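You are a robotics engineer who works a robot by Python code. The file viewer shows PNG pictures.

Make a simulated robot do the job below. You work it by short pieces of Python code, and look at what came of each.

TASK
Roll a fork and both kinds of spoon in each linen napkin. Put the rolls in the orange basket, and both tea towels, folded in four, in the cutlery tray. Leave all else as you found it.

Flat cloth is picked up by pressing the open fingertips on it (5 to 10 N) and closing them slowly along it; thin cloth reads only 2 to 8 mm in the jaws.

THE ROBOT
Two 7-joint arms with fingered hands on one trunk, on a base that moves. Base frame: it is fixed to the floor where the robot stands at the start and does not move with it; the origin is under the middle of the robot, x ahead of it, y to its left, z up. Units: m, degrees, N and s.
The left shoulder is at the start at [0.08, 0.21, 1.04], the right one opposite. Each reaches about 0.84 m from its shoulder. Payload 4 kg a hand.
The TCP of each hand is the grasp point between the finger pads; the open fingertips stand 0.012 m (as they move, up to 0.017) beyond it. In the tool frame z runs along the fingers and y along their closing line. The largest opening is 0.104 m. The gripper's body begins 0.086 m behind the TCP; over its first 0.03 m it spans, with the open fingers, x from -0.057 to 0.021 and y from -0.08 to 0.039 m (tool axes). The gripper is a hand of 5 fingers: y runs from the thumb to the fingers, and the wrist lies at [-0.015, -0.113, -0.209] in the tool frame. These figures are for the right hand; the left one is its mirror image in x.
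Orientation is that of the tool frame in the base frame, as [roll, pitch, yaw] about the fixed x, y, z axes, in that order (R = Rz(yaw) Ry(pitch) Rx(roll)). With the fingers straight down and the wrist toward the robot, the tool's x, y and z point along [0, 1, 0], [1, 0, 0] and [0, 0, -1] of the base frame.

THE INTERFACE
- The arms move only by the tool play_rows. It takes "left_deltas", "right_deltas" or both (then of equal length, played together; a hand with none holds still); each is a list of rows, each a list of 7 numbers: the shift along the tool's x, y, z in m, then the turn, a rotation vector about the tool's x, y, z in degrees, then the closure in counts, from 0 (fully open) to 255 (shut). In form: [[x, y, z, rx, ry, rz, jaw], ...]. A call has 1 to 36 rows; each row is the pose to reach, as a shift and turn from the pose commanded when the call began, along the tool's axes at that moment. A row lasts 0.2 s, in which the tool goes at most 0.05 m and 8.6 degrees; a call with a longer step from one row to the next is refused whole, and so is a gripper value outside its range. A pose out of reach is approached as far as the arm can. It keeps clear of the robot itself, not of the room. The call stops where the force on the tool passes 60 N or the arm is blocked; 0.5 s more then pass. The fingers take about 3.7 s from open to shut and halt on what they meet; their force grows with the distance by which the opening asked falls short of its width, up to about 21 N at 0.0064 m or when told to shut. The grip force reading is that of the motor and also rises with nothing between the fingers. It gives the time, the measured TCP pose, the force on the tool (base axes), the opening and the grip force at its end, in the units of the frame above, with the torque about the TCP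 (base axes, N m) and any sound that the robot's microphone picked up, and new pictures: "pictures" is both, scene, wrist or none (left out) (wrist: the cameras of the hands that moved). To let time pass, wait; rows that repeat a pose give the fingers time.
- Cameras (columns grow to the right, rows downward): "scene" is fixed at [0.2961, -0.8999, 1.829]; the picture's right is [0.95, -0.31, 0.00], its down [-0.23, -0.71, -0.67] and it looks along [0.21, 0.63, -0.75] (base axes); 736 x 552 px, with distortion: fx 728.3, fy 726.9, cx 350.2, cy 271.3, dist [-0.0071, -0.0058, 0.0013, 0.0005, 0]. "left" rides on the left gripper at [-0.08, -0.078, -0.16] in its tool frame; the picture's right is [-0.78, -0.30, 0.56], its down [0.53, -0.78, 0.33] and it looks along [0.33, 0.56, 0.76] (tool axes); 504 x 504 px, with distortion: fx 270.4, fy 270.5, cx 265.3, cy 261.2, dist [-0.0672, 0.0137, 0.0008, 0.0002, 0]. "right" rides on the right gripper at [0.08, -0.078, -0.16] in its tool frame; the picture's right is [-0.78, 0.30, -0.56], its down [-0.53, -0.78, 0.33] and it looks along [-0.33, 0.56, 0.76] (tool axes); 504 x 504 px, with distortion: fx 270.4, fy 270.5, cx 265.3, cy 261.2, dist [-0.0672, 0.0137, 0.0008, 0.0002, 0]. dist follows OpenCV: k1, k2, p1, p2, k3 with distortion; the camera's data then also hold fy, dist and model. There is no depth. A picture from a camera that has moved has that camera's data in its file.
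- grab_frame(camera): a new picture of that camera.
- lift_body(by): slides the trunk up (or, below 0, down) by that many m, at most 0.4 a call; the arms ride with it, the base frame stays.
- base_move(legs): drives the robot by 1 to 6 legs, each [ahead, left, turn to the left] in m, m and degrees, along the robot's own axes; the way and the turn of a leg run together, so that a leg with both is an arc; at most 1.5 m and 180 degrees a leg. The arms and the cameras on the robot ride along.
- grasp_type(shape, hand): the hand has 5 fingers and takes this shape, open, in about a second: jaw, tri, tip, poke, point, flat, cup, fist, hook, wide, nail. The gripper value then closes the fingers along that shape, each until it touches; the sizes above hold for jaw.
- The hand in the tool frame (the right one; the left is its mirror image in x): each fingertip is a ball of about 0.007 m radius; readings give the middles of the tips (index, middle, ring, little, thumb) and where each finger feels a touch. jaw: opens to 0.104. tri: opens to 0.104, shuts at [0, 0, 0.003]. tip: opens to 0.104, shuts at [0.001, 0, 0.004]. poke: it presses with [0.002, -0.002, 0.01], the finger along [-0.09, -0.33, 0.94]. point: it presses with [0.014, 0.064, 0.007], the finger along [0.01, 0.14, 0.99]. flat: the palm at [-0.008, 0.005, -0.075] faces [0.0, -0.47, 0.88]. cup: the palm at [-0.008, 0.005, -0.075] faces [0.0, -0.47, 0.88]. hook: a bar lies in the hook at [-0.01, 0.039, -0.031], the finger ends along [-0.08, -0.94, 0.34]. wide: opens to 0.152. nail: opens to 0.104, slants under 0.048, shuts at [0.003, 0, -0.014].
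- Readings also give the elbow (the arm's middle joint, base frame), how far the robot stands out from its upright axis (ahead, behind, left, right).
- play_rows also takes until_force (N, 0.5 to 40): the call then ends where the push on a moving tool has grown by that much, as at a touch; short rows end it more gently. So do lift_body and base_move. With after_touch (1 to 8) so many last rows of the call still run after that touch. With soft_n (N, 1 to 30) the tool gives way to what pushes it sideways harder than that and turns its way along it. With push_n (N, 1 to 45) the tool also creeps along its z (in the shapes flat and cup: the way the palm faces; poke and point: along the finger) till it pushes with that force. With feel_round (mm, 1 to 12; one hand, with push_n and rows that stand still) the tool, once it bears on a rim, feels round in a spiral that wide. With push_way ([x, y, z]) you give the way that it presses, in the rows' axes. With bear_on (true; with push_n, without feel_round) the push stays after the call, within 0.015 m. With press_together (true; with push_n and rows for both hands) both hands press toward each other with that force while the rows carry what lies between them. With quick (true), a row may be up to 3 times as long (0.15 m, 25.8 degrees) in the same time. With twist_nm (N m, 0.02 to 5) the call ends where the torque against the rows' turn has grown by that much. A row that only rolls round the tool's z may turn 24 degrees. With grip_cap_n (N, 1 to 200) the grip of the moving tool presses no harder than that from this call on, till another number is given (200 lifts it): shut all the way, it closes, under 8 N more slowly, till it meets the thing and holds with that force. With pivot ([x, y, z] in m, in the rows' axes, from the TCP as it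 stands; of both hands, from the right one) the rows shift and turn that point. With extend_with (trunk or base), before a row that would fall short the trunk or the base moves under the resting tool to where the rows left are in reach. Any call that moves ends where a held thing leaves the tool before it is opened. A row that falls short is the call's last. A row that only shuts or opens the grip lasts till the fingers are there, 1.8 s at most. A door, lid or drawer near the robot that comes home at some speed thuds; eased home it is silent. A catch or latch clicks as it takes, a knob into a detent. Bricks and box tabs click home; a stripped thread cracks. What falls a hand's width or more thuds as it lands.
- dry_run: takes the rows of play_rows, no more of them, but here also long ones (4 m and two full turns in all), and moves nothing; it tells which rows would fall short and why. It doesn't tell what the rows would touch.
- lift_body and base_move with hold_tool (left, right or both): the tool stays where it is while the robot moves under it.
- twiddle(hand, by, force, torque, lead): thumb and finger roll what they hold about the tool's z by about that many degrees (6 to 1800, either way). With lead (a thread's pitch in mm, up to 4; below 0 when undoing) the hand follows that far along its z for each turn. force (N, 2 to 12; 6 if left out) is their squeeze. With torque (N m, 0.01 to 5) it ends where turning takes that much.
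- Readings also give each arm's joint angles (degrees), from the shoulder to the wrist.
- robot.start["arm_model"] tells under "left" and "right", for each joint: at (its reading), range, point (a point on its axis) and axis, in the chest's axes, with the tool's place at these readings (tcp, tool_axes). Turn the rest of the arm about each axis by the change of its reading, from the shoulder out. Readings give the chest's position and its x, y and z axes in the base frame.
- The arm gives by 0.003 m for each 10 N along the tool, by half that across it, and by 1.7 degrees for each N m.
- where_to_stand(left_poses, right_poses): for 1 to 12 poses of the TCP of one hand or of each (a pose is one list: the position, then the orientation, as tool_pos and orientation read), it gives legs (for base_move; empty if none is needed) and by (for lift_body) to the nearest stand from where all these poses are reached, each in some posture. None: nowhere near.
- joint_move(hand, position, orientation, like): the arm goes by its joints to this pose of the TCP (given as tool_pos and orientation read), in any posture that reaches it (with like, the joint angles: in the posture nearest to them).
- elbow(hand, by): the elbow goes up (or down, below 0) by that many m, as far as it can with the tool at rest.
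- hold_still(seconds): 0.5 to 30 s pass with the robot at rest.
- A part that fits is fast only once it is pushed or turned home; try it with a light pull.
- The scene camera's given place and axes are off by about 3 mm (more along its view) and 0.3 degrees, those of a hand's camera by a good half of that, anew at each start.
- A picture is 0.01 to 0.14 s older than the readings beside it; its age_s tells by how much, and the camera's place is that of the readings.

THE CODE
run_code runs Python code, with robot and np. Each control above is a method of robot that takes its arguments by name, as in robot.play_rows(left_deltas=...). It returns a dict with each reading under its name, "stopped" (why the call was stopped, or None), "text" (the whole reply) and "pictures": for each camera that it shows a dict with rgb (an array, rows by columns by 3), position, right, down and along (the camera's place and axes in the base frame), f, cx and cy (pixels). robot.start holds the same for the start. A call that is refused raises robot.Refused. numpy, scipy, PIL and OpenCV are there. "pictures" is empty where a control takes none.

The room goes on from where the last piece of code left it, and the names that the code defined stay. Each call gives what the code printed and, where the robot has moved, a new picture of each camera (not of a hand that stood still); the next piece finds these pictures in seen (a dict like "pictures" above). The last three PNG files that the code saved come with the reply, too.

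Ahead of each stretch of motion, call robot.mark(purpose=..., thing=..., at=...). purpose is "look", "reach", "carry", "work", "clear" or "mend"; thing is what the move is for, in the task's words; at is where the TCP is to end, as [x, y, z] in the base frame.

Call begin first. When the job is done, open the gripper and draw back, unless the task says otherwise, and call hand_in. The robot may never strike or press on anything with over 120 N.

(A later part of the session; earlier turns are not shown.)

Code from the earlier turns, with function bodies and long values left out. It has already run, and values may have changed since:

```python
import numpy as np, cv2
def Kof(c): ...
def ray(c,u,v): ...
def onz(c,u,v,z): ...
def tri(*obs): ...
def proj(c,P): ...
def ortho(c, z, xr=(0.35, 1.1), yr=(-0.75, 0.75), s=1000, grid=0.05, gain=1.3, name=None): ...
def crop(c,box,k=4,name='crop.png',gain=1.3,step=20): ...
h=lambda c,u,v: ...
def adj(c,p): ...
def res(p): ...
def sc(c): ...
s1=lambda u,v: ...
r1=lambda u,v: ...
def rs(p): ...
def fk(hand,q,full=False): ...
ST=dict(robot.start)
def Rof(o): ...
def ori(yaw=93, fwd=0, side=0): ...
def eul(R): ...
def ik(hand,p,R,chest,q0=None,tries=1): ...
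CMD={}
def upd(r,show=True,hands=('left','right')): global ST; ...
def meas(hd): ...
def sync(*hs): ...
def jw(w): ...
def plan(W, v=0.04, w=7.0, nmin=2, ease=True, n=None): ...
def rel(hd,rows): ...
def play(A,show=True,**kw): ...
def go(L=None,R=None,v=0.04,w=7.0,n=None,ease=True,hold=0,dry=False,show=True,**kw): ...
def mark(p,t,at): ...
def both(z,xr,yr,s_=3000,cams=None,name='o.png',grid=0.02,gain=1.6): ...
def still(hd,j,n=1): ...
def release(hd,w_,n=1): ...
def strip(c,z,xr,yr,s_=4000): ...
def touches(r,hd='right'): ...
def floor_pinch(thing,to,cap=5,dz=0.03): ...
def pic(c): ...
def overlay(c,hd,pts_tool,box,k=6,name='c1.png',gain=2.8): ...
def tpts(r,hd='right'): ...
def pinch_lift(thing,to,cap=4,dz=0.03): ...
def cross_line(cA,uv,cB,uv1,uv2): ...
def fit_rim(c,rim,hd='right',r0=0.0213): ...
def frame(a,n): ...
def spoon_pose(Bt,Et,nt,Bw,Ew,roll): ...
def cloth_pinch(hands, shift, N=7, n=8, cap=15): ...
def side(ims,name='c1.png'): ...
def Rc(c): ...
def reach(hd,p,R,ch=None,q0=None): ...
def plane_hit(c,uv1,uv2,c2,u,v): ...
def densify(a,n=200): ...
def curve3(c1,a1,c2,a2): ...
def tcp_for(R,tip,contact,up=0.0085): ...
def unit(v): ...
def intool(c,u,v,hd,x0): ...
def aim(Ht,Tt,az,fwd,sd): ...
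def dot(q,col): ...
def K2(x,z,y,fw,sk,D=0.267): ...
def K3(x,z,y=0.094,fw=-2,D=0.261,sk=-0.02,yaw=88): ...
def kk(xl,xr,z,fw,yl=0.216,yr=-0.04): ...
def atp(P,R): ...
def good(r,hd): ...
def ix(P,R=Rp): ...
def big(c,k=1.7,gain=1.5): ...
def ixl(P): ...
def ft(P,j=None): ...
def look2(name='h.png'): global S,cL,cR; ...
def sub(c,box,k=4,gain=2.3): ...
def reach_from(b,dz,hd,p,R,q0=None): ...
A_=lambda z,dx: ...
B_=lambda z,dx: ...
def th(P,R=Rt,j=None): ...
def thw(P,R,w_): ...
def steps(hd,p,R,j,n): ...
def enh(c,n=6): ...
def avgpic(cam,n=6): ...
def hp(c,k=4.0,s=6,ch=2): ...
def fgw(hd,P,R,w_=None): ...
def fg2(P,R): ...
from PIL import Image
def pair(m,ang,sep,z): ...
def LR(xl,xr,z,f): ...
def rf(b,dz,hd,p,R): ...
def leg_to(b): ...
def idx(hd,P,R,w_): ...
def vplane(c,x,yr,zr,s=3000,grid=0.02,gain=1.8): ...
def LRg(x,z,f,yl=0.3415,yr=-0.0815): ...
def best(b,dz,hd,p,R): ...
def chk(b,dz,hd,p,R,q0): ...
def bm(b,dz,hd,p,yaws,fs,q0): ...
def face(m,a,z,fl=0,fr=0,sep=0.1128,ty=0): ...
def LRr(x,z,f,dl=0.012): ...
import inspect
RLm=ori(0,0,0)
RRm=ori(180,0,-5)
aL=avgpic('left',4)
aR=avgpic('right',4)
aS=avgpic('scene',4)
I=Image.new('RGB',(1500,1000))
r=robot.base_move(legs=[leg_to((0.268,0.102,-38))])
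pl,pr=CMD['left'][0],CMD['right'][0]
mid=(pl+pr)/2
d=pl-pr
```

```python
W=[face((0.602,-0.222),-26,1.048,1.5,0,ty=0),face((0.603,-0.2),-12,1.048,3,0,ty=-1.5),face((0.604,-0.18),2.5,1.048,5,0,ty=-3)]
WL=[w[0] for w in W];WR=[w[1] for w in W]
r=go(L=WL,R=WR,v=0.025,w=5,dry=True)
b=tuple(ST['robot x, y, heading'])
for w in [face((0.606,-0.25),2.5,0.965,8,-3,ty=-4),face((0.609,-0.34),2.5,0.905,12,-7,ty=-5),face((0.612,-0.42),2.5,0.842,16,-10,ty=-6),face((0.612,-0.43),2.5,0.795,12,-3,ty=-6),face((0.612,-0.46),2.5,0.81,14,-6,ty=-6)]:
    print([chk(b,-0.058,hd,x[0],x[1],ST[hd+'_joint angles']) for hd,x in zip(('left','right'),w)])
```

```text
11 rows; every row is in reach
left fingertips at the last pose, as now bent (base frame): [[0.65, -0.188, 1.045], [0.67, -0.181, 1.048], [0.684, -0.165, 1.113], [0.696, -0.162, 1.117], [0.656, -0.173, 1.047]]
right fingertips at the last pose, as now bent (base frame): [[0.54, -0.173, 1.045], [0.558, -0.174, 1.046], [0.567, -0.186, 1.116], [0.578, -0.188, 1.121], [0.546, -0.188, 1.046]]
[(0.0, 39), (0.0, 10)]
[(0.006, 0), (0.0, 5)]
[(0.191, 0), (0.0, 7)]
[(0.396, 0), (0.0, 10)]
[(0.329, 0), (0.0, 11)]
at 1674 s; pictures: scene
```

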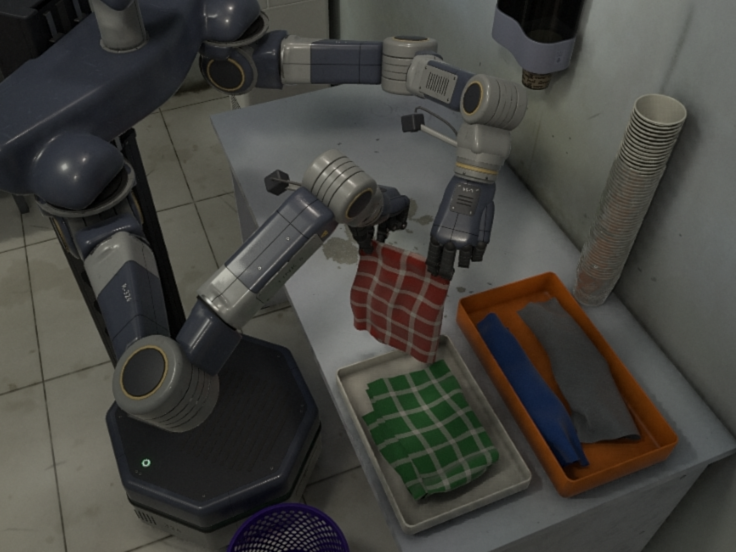

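```python
print(ST['text'])
for bb in [b,(0.268,0.102,-38),(0.275,0.09,-38)]:
  print(bb)
  for w in [face((0.612,-0.42),2.5,0.842,16,-10,ty=-6),face((0.612,-0.43),2.5,0.795,12,-3,ty=-6)]:
    print([chk(bb,-0.058,hd,x[0],x[1],ST[hd+'_joint angles']) for hd,x in zip(('left','right'),w)])
W2=W+[face((0.606,-0.25),2.5,0.965+0.058,8,-3,ty=-4),face((0.609,-0.34),2.5,0.905+0.058,12,-7,ty=-5),face((0.612,-0.41),2.5,0.842+0.058,16,-10,ty=-6),face((0.612,-0.43),2.5,0.795+0.058,12,-3,ty=-6)]
r=go(L=[w[0] for w in W2],R=[w[1] for w in W2],v=0.025,w=5,dry=True)
```

```text
t: 1672.3
left_tool_pos: [0.6441, -0.2752, 1.0462]
left_orientation: [-179.8, 0.1, -38.8]
left_contact_force: [0.2, -0.1, 0.2]
left_moment: [0.05, 0.05, 0.08]
left_grip_width: 0.0048
left_grip_force: 18.1
left_shape: tri
left_fingertips: [[-0.0098, 0.0115, 0.004], [0.0098, 0.0048, 0.0006], [0.0256, -0.004, -0.0652], [0.0374, -0.0059, -0.0704], [-0.004, -0.0041, 0.0016]]
left_joint angles: [9.1, 93.3, -66.8, 56.7, 104.2, -83.2, -40.4]
left_elbow: [0.72, 0.087, 1.1459]
right_tool_pos: [0.5573, -0.2031, 1.0453]
right_orientation: [-179.8, 4.9, 141.0]
right_contact_force: [-1.3, 1.7, -0.9]
right_moment: [-0.29, -0.26, -0.19]
right_grip_width: 0.0062
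right_grip_force: 18.2
right_shape: tri
right_fingertips: [[0.0079, 0.0098, 0.003], [-0.0107, 0.0085, 0.0031], [-0.0251, -0.0037, -0.0662], [-0.0363, -0.0062, -0.0698], [0.0027, -0.0066, 0.0019]]
right_joint angles: [38.3, 90.2, -64.2, 98.0, 107.5, -80.8, -28.8]
right_elbow: [0.237, -0.405, 1.13]
trunk travel left (down, up): [-0.512, 0.328]
robot x, y, heading: [0.2581, 0.1063, -38.6]
stands out: [0.6, 0.27, 0.35, 0.48]
chest position: [0.2592, 0.1018, 1.137]
chest axes: [[0.7797, -0.6262, -0.0038], [0.6262, 0.7797, 0.0012], [0.0022, -0.0033, 1.0]]
stops so far: 1, the hardest at 63 N
(0.2581, 0.1063, -38.6)
[(0.191, 0), (0.0, 7)]
[(0.396, 0), (0.0, 10)]
(0.268, 0.102, -38)
[(0.12, 0), (0.0, 4)]
[(0.379, 0), (0.0, 7)]
(0.275, 0.09, -38)
[(0.201, 0), (0.0, 2)]
[(0.267, 0), (0.0, 4)]
24 rows; every row is in reach
left fingertips at the last pose, as now bent (base frame): [[0.659, -0.439, 0.852], [0.678, -0.431, 0.854], [0.692, -0.408, 0.916], [0.704, -0.405, 0.921], [0.664, -0.423, 0.852]]
right fingertips at the last pose, as now bent (base frame): [[0.549, -0.423, 0.85], [0.567, -0.425, 0.851], [0.575, -0.434, 0.922], [0.587, -0.436, 0.927], [0.554, -0.438, 0.852]]
at 1676 s; pictures: scene
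```

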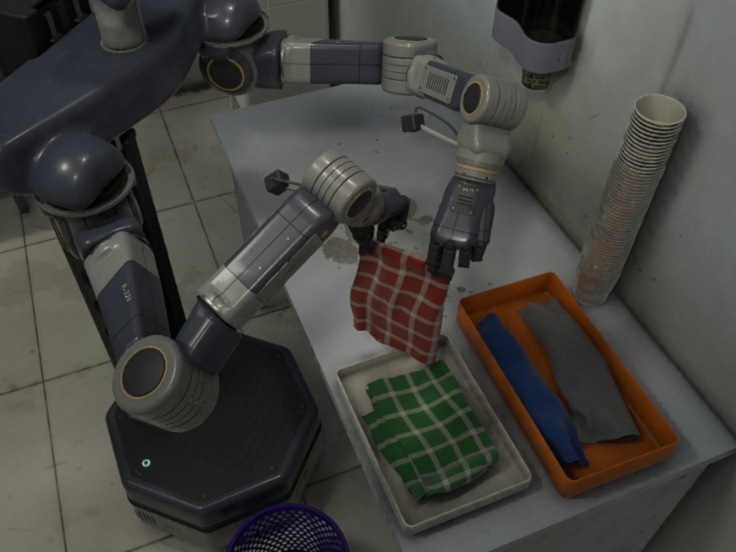

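```python
mark('carry','red tea towel',[0.66,-0.178,0.985])
r=go(L=WL,R=WR,v=0.025,w=5,show=False)
r=robot.lift_body(by=-0.062);upd(r);sync()
print(good(r,'left'),good(r,'right'))
aL=avgpic('left',4);aR=avgpic('right',4);aS=avgpic('scene',4)
I=Image.new('RGB',(1500,1000));I.paste(sub(aR,(110,170,360,500),3,2.4),(0,0));I.paste(sub(aL,(250,170,500,500),3,2.4),(750,0));I.save('h.png')
sub(aS,(310,200,560,540),3,1.8).save('s.png')
```

```text
t 1680.4 stopped: None
  left [0.6597, -0.1764, 0.9865] [175.0, 0.0, 2.6] F [0.1, 0.9, 0.5] w 0.0048 gf 18.0 q [37.1, 94.4, -69.5, 99.5, 86.6, -68.8, 16.1] el [0.751, 0.229, 1.089]
  right [0.5476, -0.1804, 0.9867] [-180.0, 4.9, 179.5] F [-1.3, 1.9, -0.4] w 0.0062 gf 18.2 q [27.2, 88.7, -62.1, 84.5, 119.5, -98.6, -63.0] el [0.294, -0.389, 1.057]
  > stops so far: 1, the hardest at 63 N
(0.016, 0.0176) (0.0172, 0.0172)
at 1681 s; pictures: scene, right, left, h.png, s.png
```

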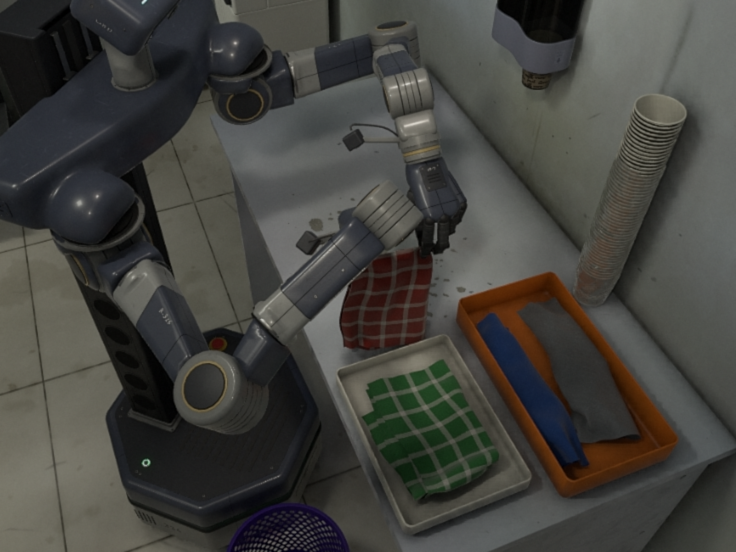

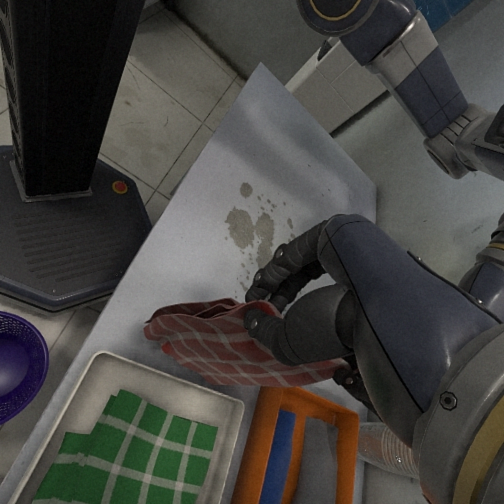

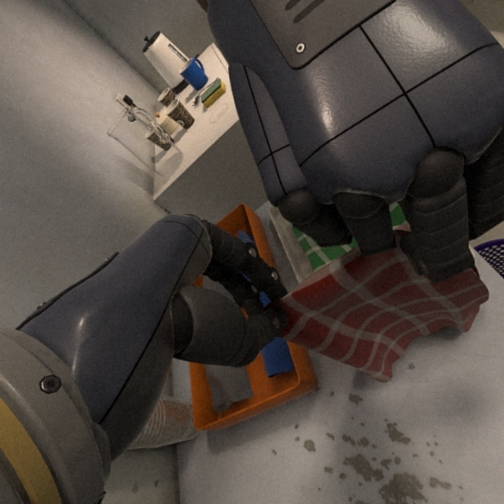

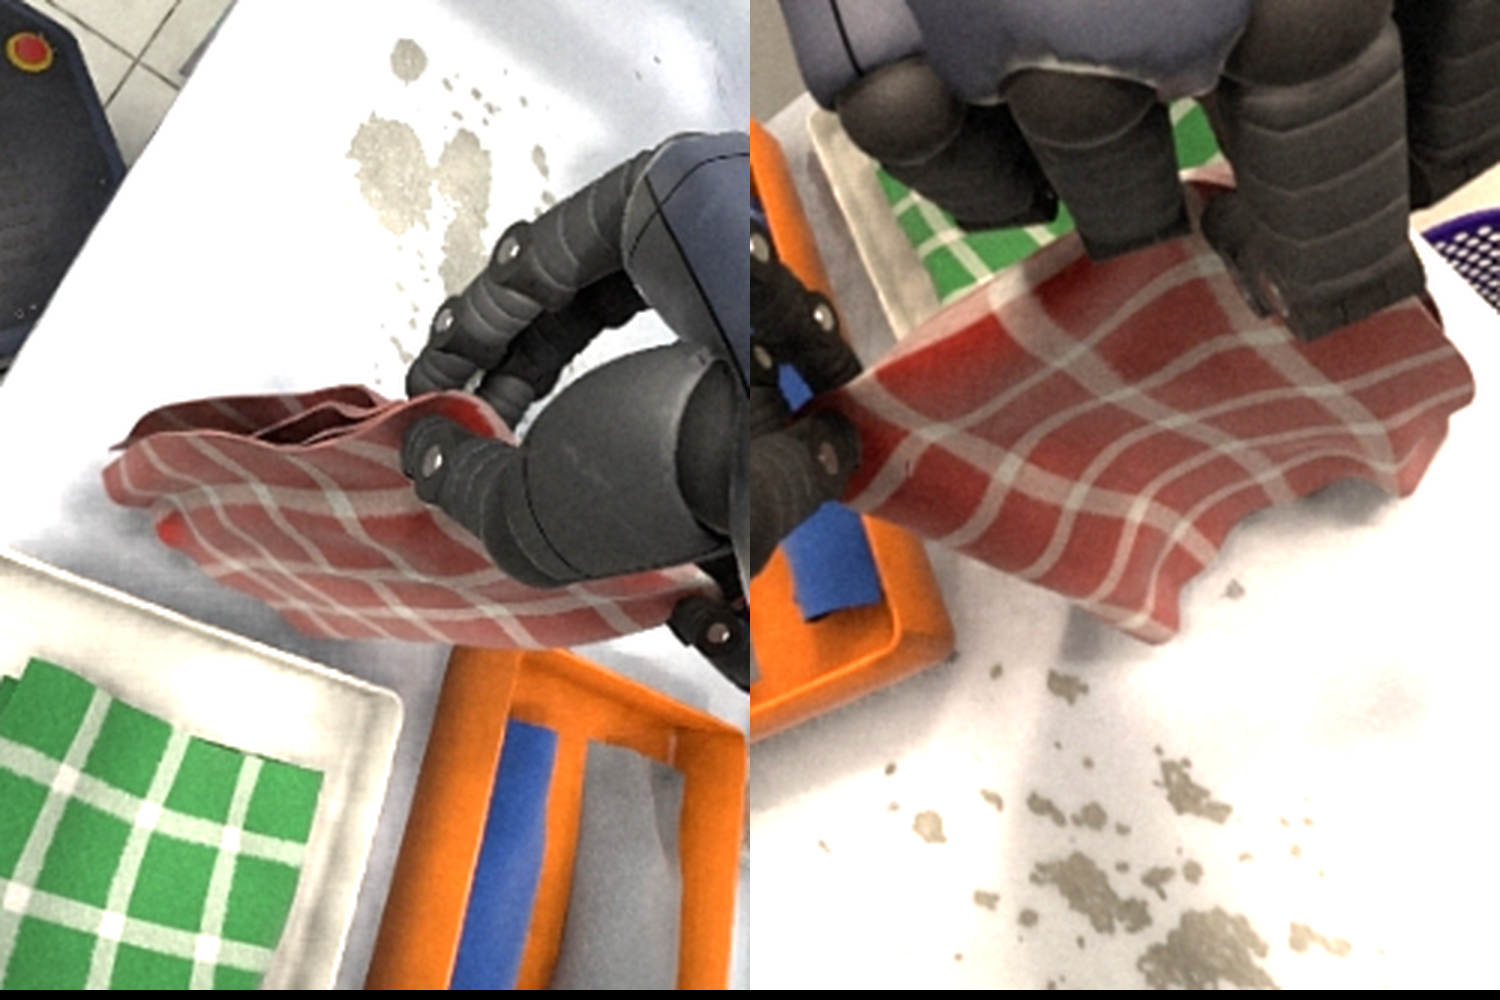

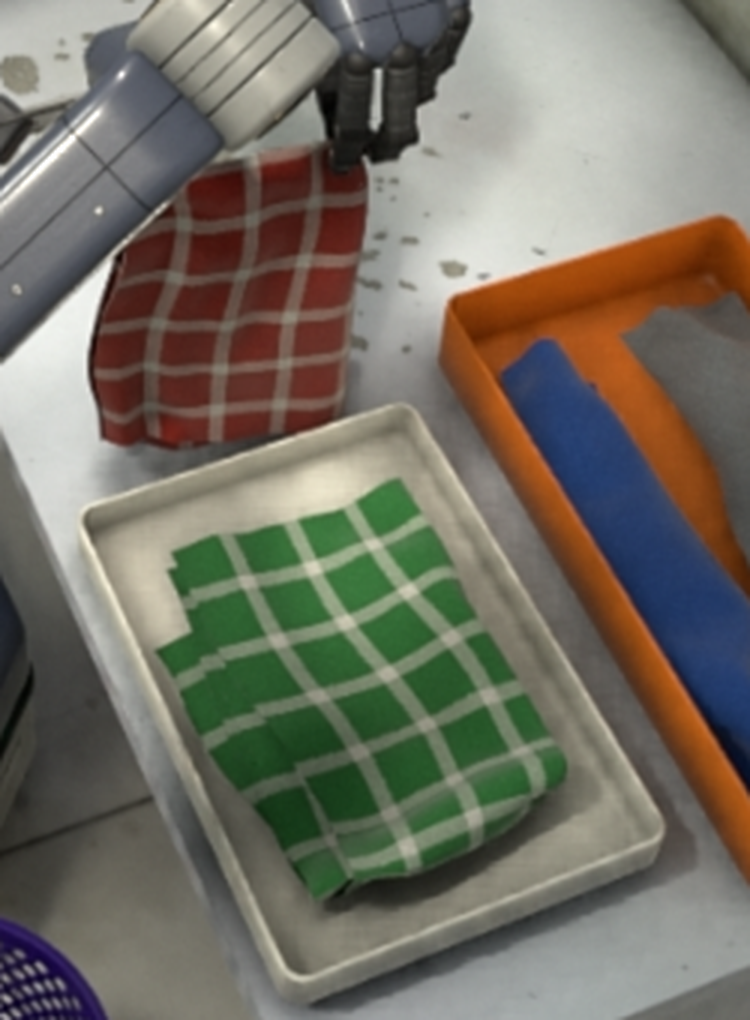

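```python
aS=avgpic('scene',12);aR=avgpic('right',8)
sub(aS,(350,350,510,510),7,2.0).save('s.png')
both(0.762,(0.46,0.74),(-0.54,-0.14),2400,cams=[aS,aR],name='o.png',gain=1.9)
```

```text
at 1681 s; pictures: s.png, o.png
```

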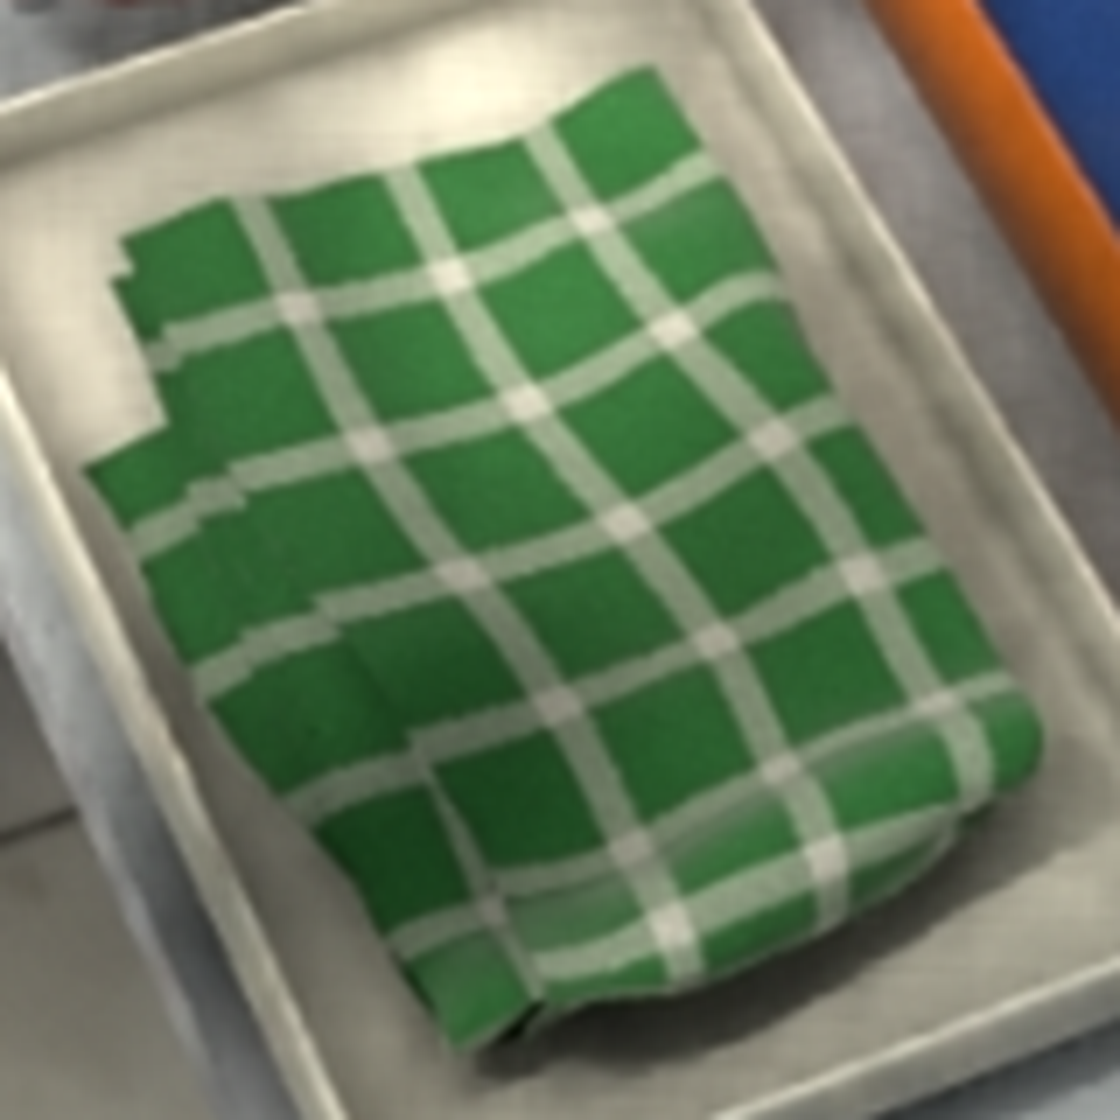

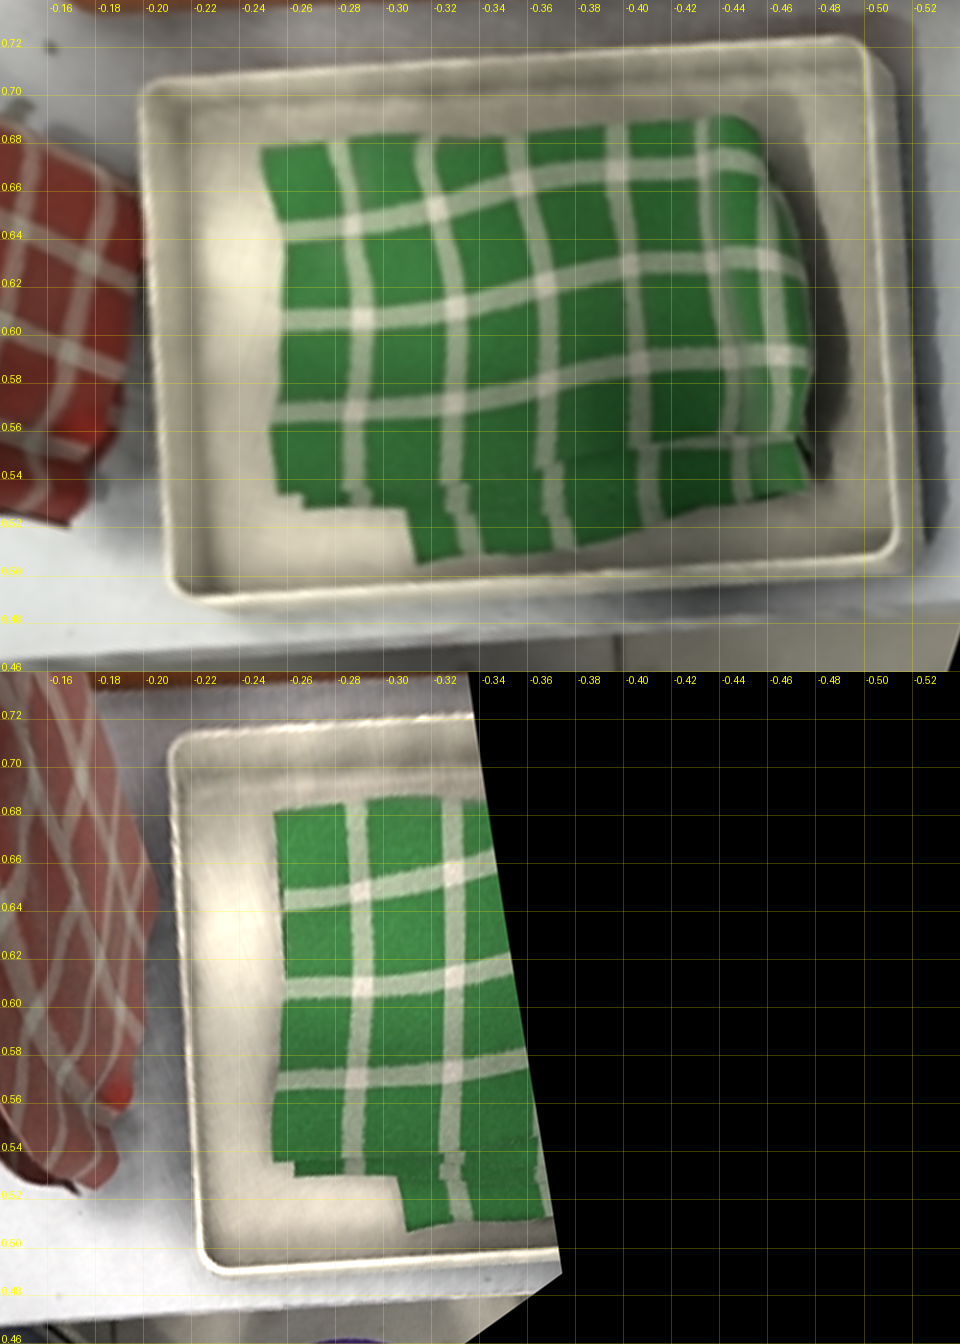

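```python
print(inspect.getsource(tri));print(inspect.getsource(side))
aL=avgpic('left',8)
print(tri([aS,aR],[(423.3,338.3),(210,381.7)]))
print(tri([aS,aR],[(360,346.7),(165,350)]))
print(tri([aS,aR],[(345,346),(147,336)]))
I=Image.new('RGB',(1500,1000));I.paste(sub(aR,(130,280,280,400),5,2.8),(0,0));I.paste(sub(aL,(350,260,500,390),5,2.8),(750,0));I.paste(sub(aS,(330,290,440,360),6,2.4),(0,590));I.save('h.png')
```

```text
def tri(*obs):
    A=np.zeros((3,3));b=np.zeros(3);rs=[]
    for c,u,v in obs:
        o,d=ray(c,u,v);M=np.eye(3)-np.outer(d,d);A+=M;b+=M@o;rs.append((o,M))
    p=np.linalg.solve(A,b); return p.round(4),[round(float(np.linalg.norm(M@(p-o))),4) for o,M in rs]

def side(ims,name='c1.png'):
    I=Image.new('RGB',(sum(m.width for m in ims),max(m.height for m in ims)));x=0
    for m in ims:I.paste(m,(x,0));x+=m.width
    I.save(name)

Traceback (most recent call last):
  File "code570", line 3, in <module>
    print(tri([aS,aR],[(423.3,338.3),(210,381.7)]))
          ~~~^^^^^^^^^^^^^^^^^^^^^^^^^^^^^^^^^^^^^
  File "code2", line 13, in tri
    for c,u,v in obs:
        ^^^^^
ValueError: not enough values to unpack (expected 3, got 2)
at 1681 s; pictures: none, as the robot has not moved
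```

```python
print(tri((aS,423.3,338.3),(aR,210,381.7)))
print(tri((aS,360,346.7),(aR,165,350)))
print(tri((aS,345,346),(aR,147,336)))
I=Image.new('RGB',(1500,1080));I.paste(sub(aR,(130,280,280,400),5,2.8),(0,0));I.paste(sub(aL,(350,260,500,390),5,2.8),(750,0));I.paste(sub(aS,(330,290,440,360),6,2.4),(0,650));I.save('h.png')
```

```text
(array([ 0.6539, -0.2015,  0.762 ]), [0.0087, 0.0087])
(array([ 0.547 , -0.1992,  0.796 ]), [0.0069, 0.0069])
(array([ 0.5202, -0.194 ,  0.8003]), [0.0053, 0.0053])
at 1681 s; pictures: h.png
```

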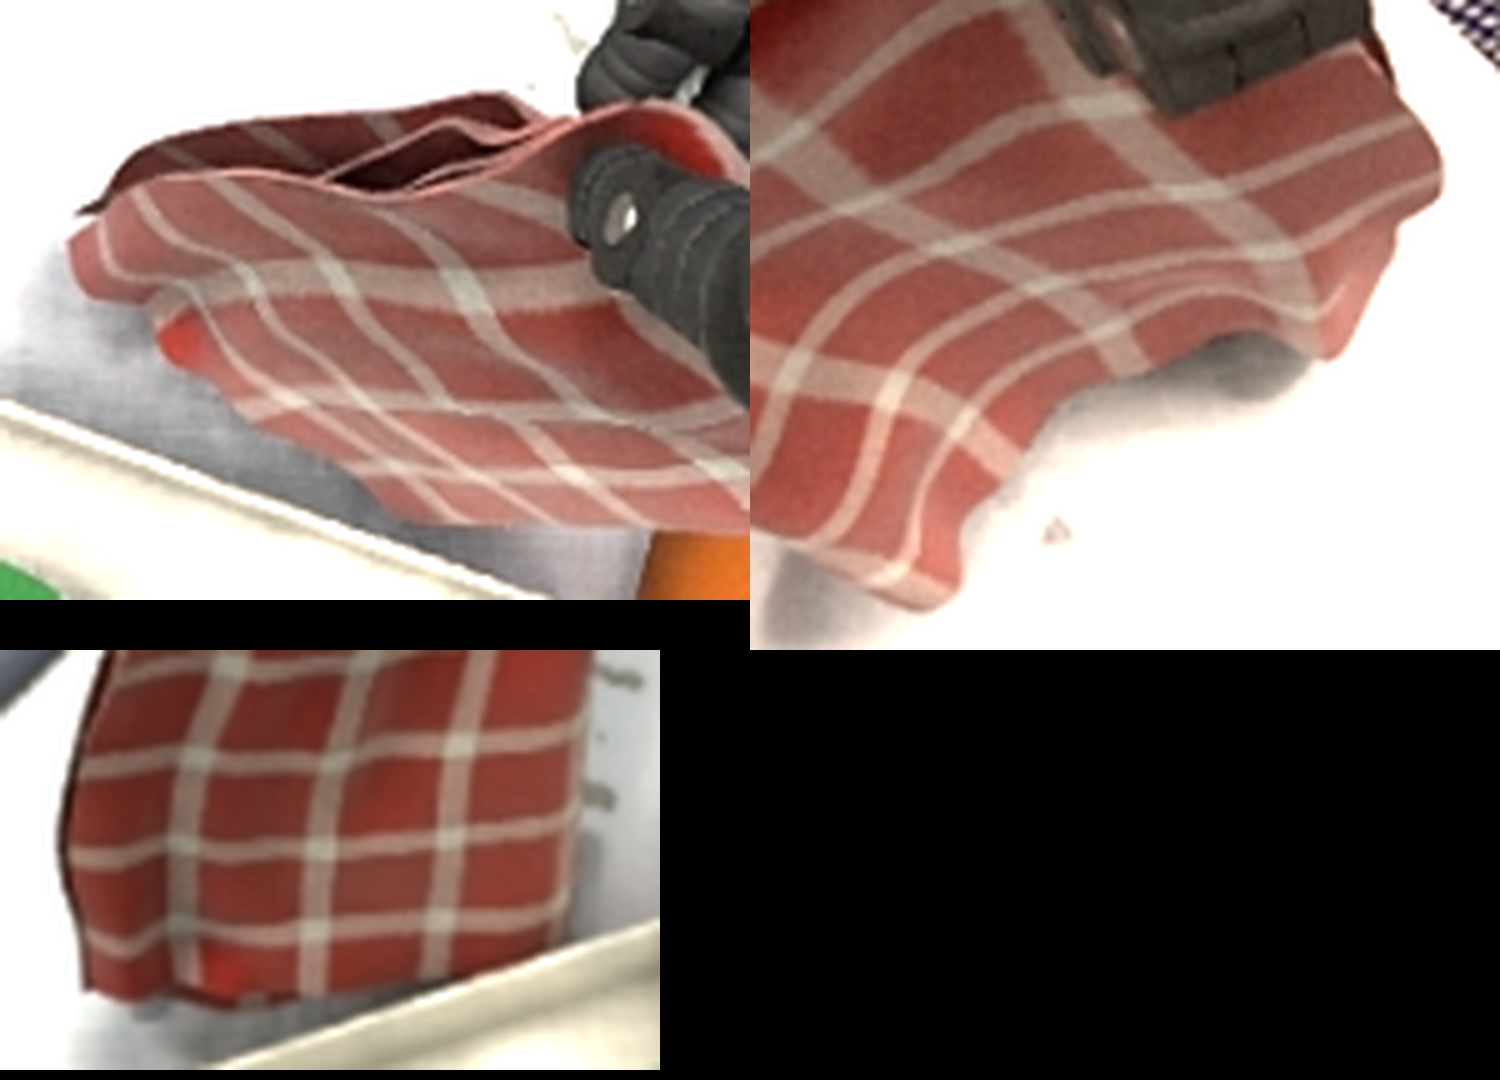

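```python
W1=[face((0.606,-0.20),2.5,1.008,6,-1,ty=-3),face((0.608,-0.262),2.5,1.003,8,-3,ty=-4),face((0.608,-0.262),2.5,0.978,8,-3,ty=-4)]
W2=[face((0.608,-0.205),2.5,0.970,5,0,ty=-3),face((0.612,-0.14),-3,0.938,2,2,ty=-2)]
W3=[face((0.628,-0.06),-12,0.865,0,4,ty=0),face((0.648,0.005),-20,0.795,-3,6,ty=0),face((0.654,0.022),-22,0.770,-3,6,ty=0)]
W=W1+W2+W3
r=go(L=[w[0] for w in W],R=[w[1] for w in W],v=0.025,w=5,dry=True)
```

```text
23 rows; every row is in reach
left fingertips at the last pose, as now bent (base frame): [[0.693, -0.006, 0.765], [0.714, -0.008, 0.768], [0.73, -0.008, 0.834], [0.742, -0.011, 0.84], [0.705, 0.005, 0.769]]
right fingertips at the last pose, as now bent (base frame): [[0.598, 0.053, 0.767], [0.615, 0.045, 0.768], [0.615, 0.024, 0.837], [0.625, 0.018, 0.841], [0.598, 0.037, 0.767]]
at 1681 s; pictures: scene
```

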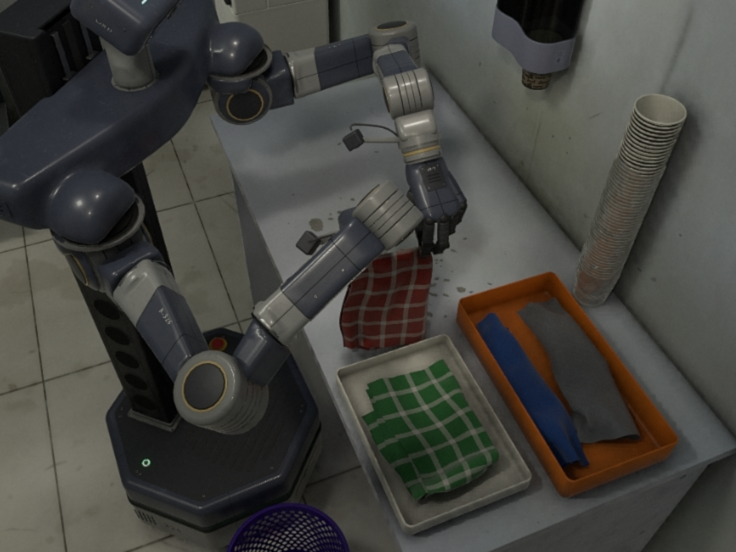

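```python
W2=[face((0.608,-0.205),2.5,0.970,5,0,ty=-3),face((0.610,-0.14),0,0.938,2,2,ty=-2)]
W3=[face((0.615,-0.06),-3,0.865,0,4,ty=0),face((0.622,0.005),-6,0.795,-3,6,ty=0),face((0.625,0.022),-7,0.770,-3,6,ty=0)]
W=W1+W2+W3
r=go(L=[w[0] for w in W],R=[w[1] for w in W],v=0.025,w=5,dry=True)
```

```text
22 rows; every row is in reach
left fingertips at the last pose, as now bent (base frame): [[0.67, 0.005, 0.765], [0.691, 0.009, 0.768], [0.706, 0.012, 0.834], [0.718, 0.013, 0.839], [0.679, 0.019, 0.768]]
right fingertips at the last pose, as now bent (base frame): [[0.563, 0.037, 0.767], [0.58, 0.034, 0.768], [0.587, 0.014, 0.836], [0.598, 0.01, 0.841], [0.567, 0.022, 0.767]]
at 1681 s; pictures: scene
```

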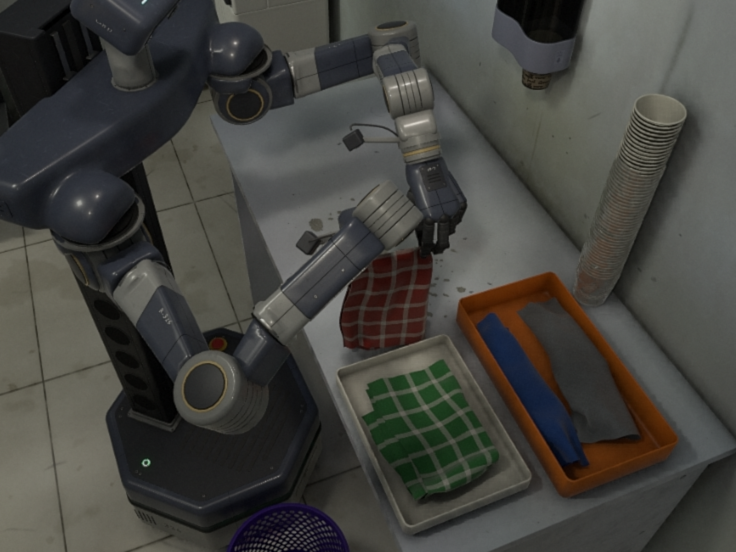

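```python
mark('mend','red tea towel',[0.682,0.035,0.77])
W=[face((0.606,-0.15),1.5,0.972,4,1,ty=-3),face((0.610,-0.10),0,0.948,2,2,ty=-2)]
r=go(L=[w[0] for w in W],R=[w[1] for w in W],v=0.03,w=5)
print(good(r,'left'),good(r,'right'))
aL=avgpic('left',4);aR=avgpic('right',4);aS=avgpic('scene',4)
I=Image.new('RGB',(1500,1000));I.paste(sub(aR,(110,170,360,500),3,2.4),(0,0));I.paste(sub(aL,(250,170,500,500),3,2.4),(750,0));I.save('h.png')
sub(aS,(300,200,480,380),5,1.8).save('s.png')
```

```text
t 1682.8 stopped: None
  left [0.6668, -0.0994, 0.9472] [177.6, 0.0, 0.0] F [-1.0, 0.1, 0.9] w 0.0048 gf 18.3 q [51.0, 87.1, -70.0, 110.3, 88.7, -70.7, 8.2] el [0.739, 0.301, 1.053]
  right [0.5541, -0.1013, 0.9473] [178.2, 5.1, 177.8] F [-0.5, -0.3, -1.5] w 0.0062 gf 17.6 q [21.9, 83.6, -66.8, 93.7, 113.9, -86.8, -53.7] el [0.317, -0.376, 1.033]
  > left joints allow a turn about the tool's z of: [140.0, -110.0]
  > right joints allow a turn about the tool's z of: [170.0, -100.0]
  > stops so far: 1, the hardest at 63 N
(0.016, 0.0176) (0.0172, 0.0172)
at 1683 s; pictures: scene, right, left, h.png, s.png
```

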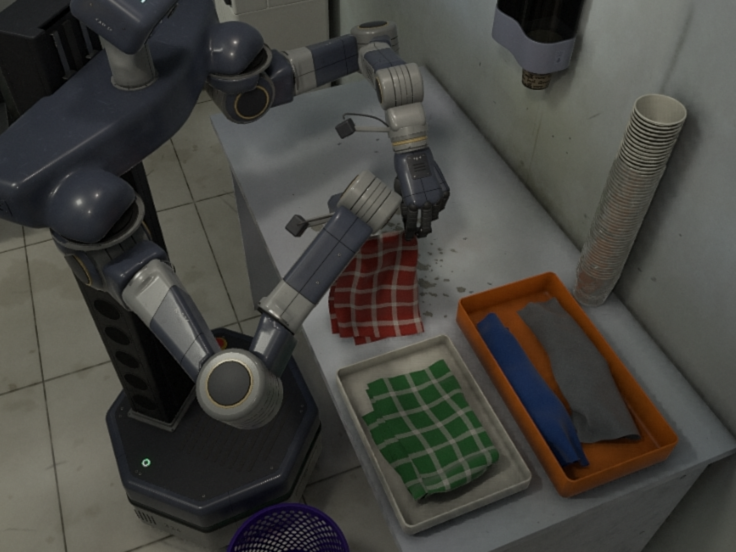

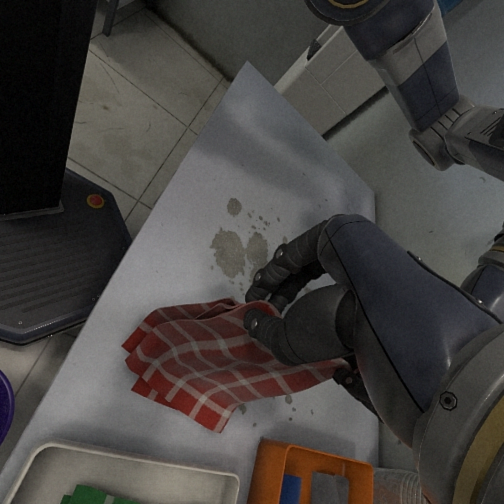

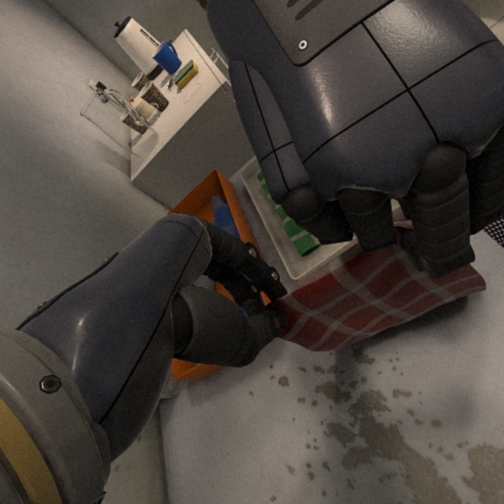

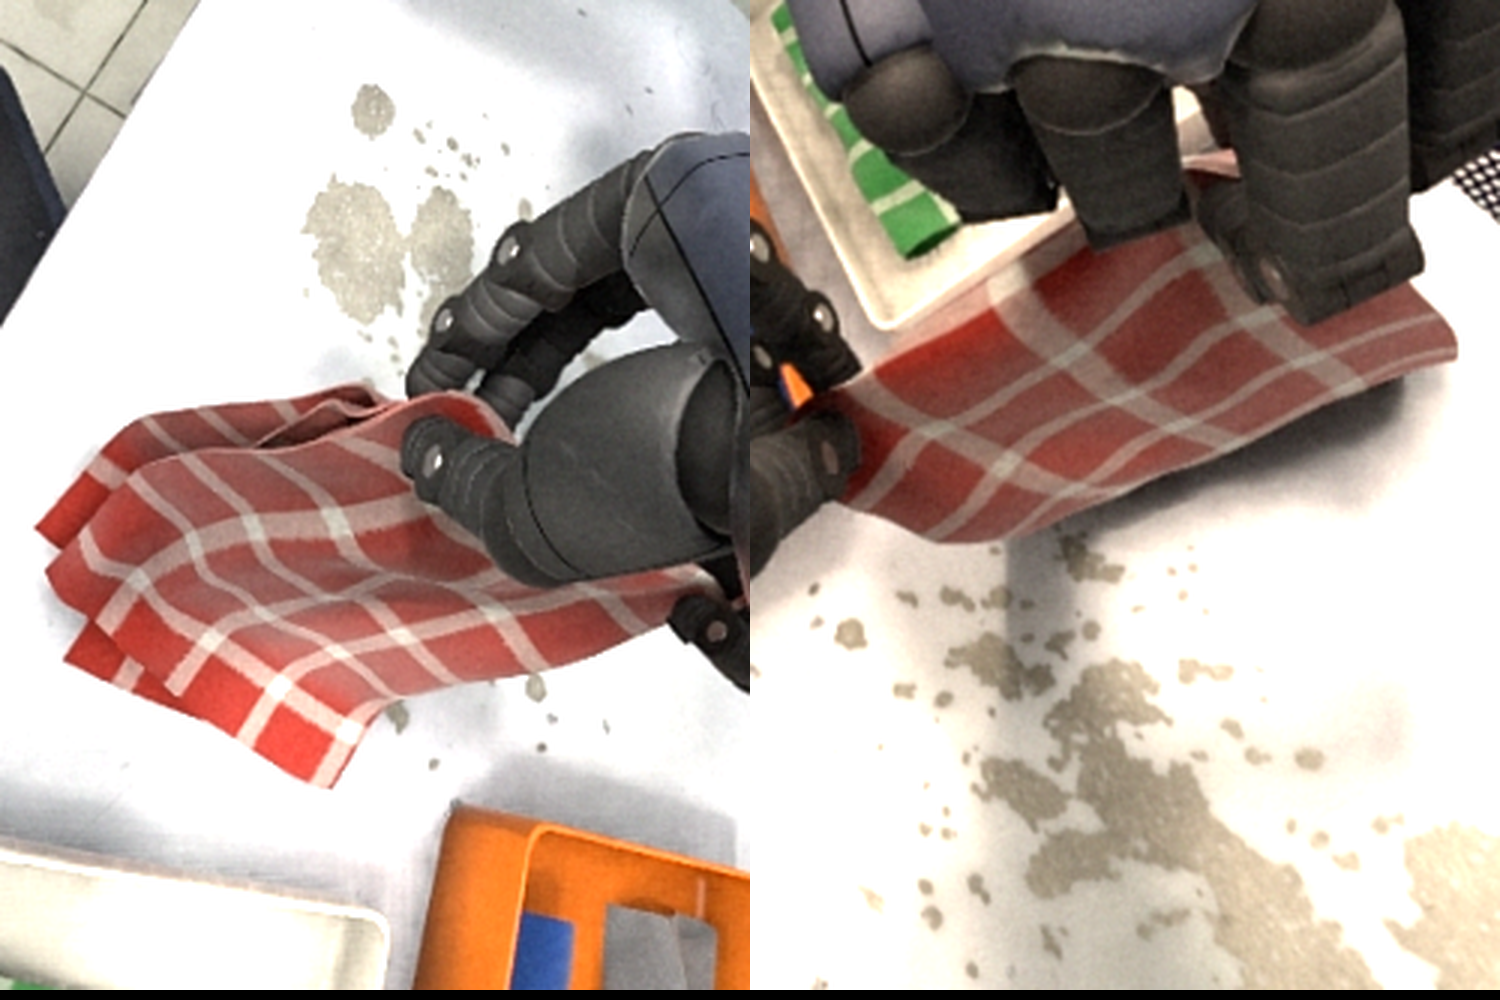

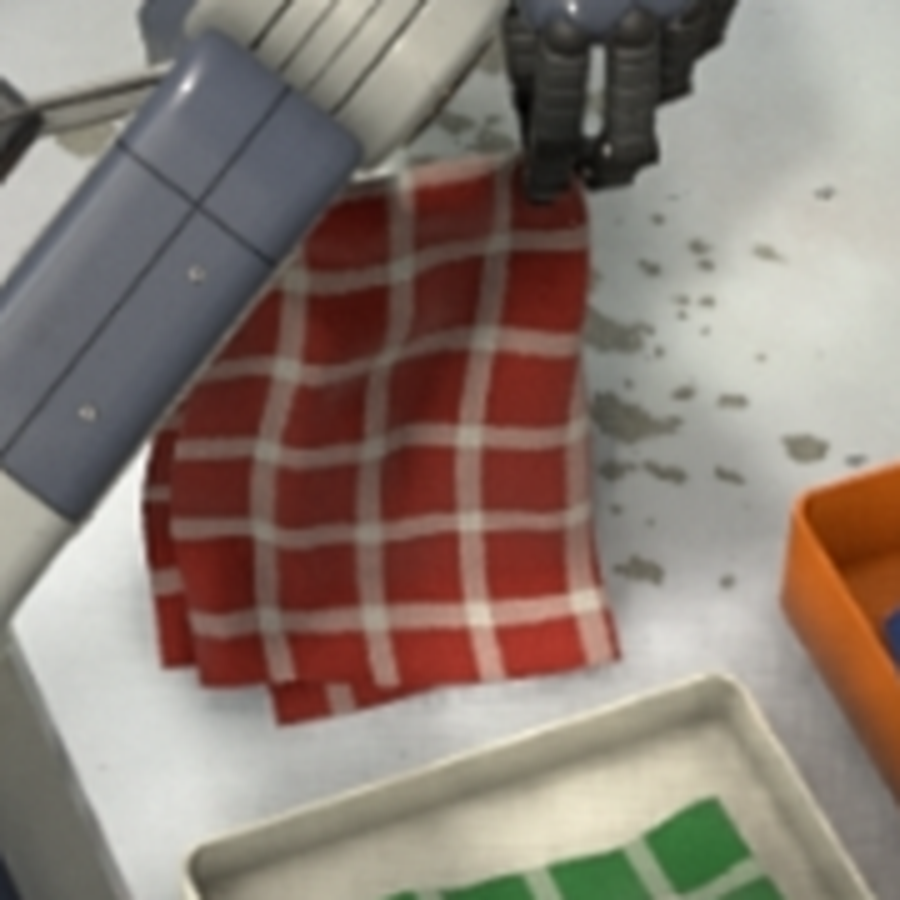

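```python
both(0.754,(0.44,0.76),(-0.26,0.10),2400,cams=[aS,aR],name='o.png',gain=1.9)
W=[face((0.618,-0.025),-4,0.875,0,4,ty=0),face((0.628,0.04),-8,0.80,-3,6,ty=0),face((0.632,0.062),-9,0.772,-3,6,ty=0)]
r=go(L=[w[0] for w in W],R=[w[1] for w in W],v=0.025,w=5,dry=True)
```

```text
12 rows; every row is in reach
left fingertips at the last pose, as now bent (base frame): [[0.677, 0.044, 0.767], [0.697, 0.046, 0.77], [0.713, 0.05, 0.836], [0.725, 0.049, 0.842], [0.686, 0.057, 0.77]]
right fingertips at the last pose, as now bent (base frame): [[0.57, 0.08, 0.769], [0.588, 0.076, 0.77], [0.594, 0.055, 0.838], [0.605, 0.051, 0.843], [0.574, 0.064, 0.769]]
at 1683 s; pictures: scene, o.png
```

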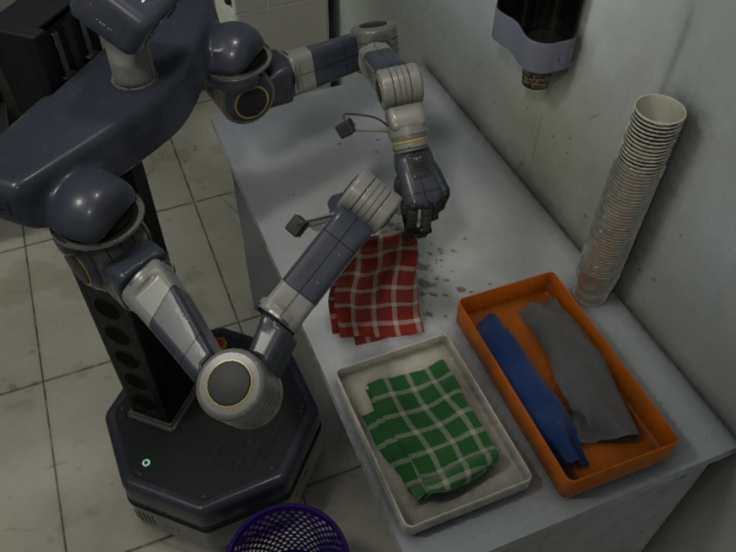

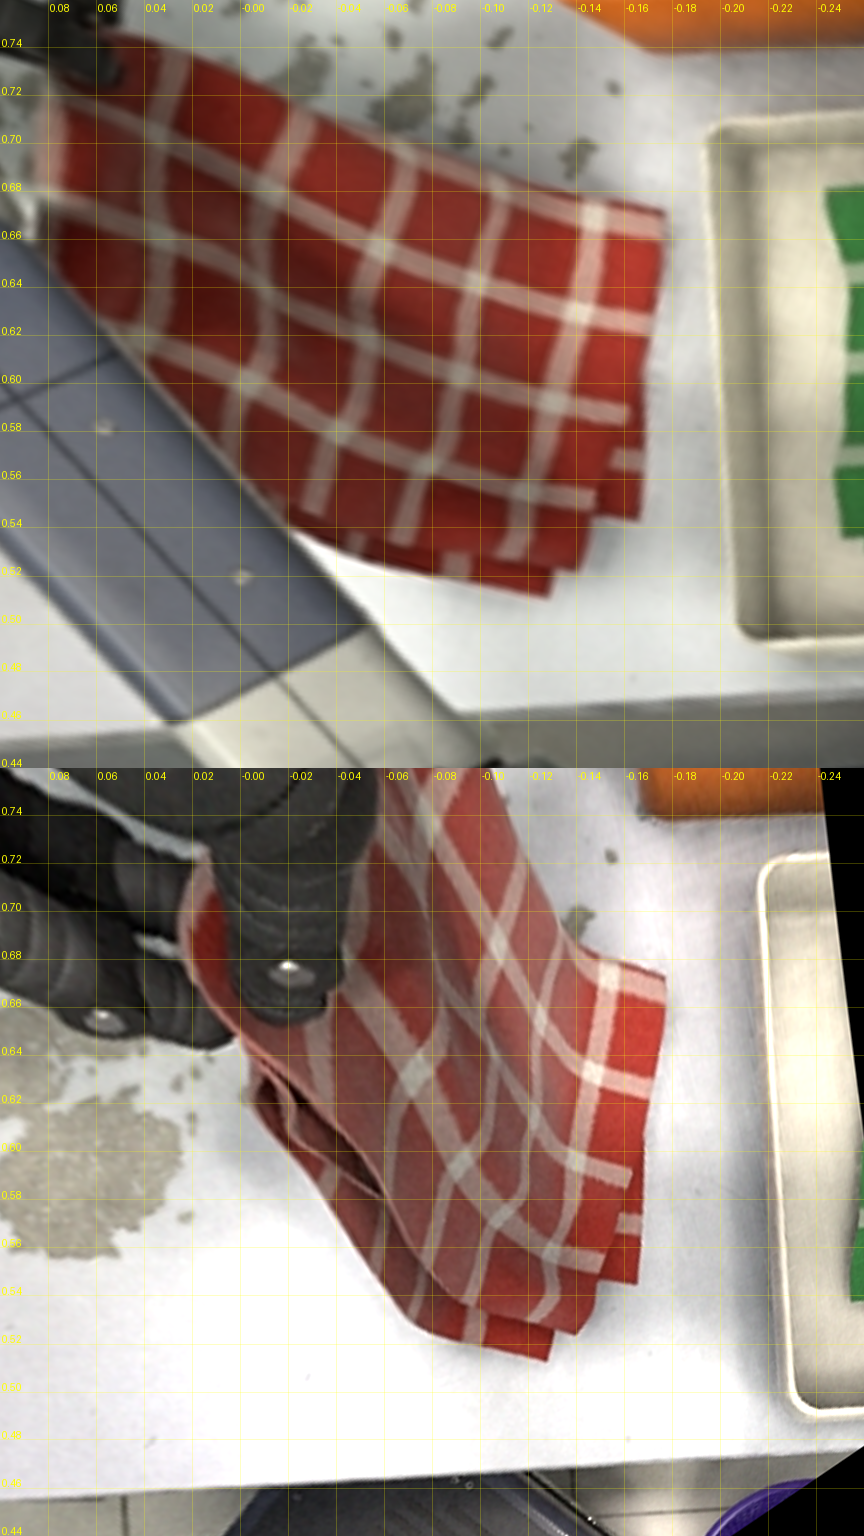

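```python
r=go(L=[w[0] for w in W],R=[w[1] for w in W],v=0.025,w=5)
print(good(r,'left'),good(r,'right'))
aL=avgpic('left',4);aR=avgpic('right',4);aS=avgpic('scene',4)
both(0.756,(0.44,0.76),(-0.22,0.14),2000,cams=[aS,aR],name='o.png',gain=1.9)
I=Image.new('RGB',(1500,1000));I.paste(sub(aR,(110,170,360,500),3,2.4),(0,0));I.paste(sub(aL,(200,120,450,450),3,2.4),(750,0));I.save('h.png')
```

```text
t 1685.7 stopped: None
  left [0.6879, 0.0534, 0.7719] [-177.4, 0.1, -8.9] F [-1.0, 0.8, 2.3] w 0.0048 gf 17.7 q [86.8, 65.6, -96.1, 115.1, 84.3, -65.9, -34.9] el [0.619, 0.436, 0.953]
  right [0.5766, 0.0693, 0.7721] [174.2, 5.0, 170.6] F [0.4, 0.1, 2.0] w 0.0062 gf 17.8 q [3.5, 64.9, -88.6, 93.9, 85.2, -54.3, -38.0] el [0.375, -0.305, 0.946]
  > left joints allow a turn about the tool's z of: [170.0, -100.0]
  > right joints allow a turn about the tool's z of: [120.0, -150.0]
  > stops so far: 1, the hardest at 63 N
(0.016, 0.0176) (0.0168, 0.0168)
at 1686 s; pictures: scene, right, left, o.png, h.png
```

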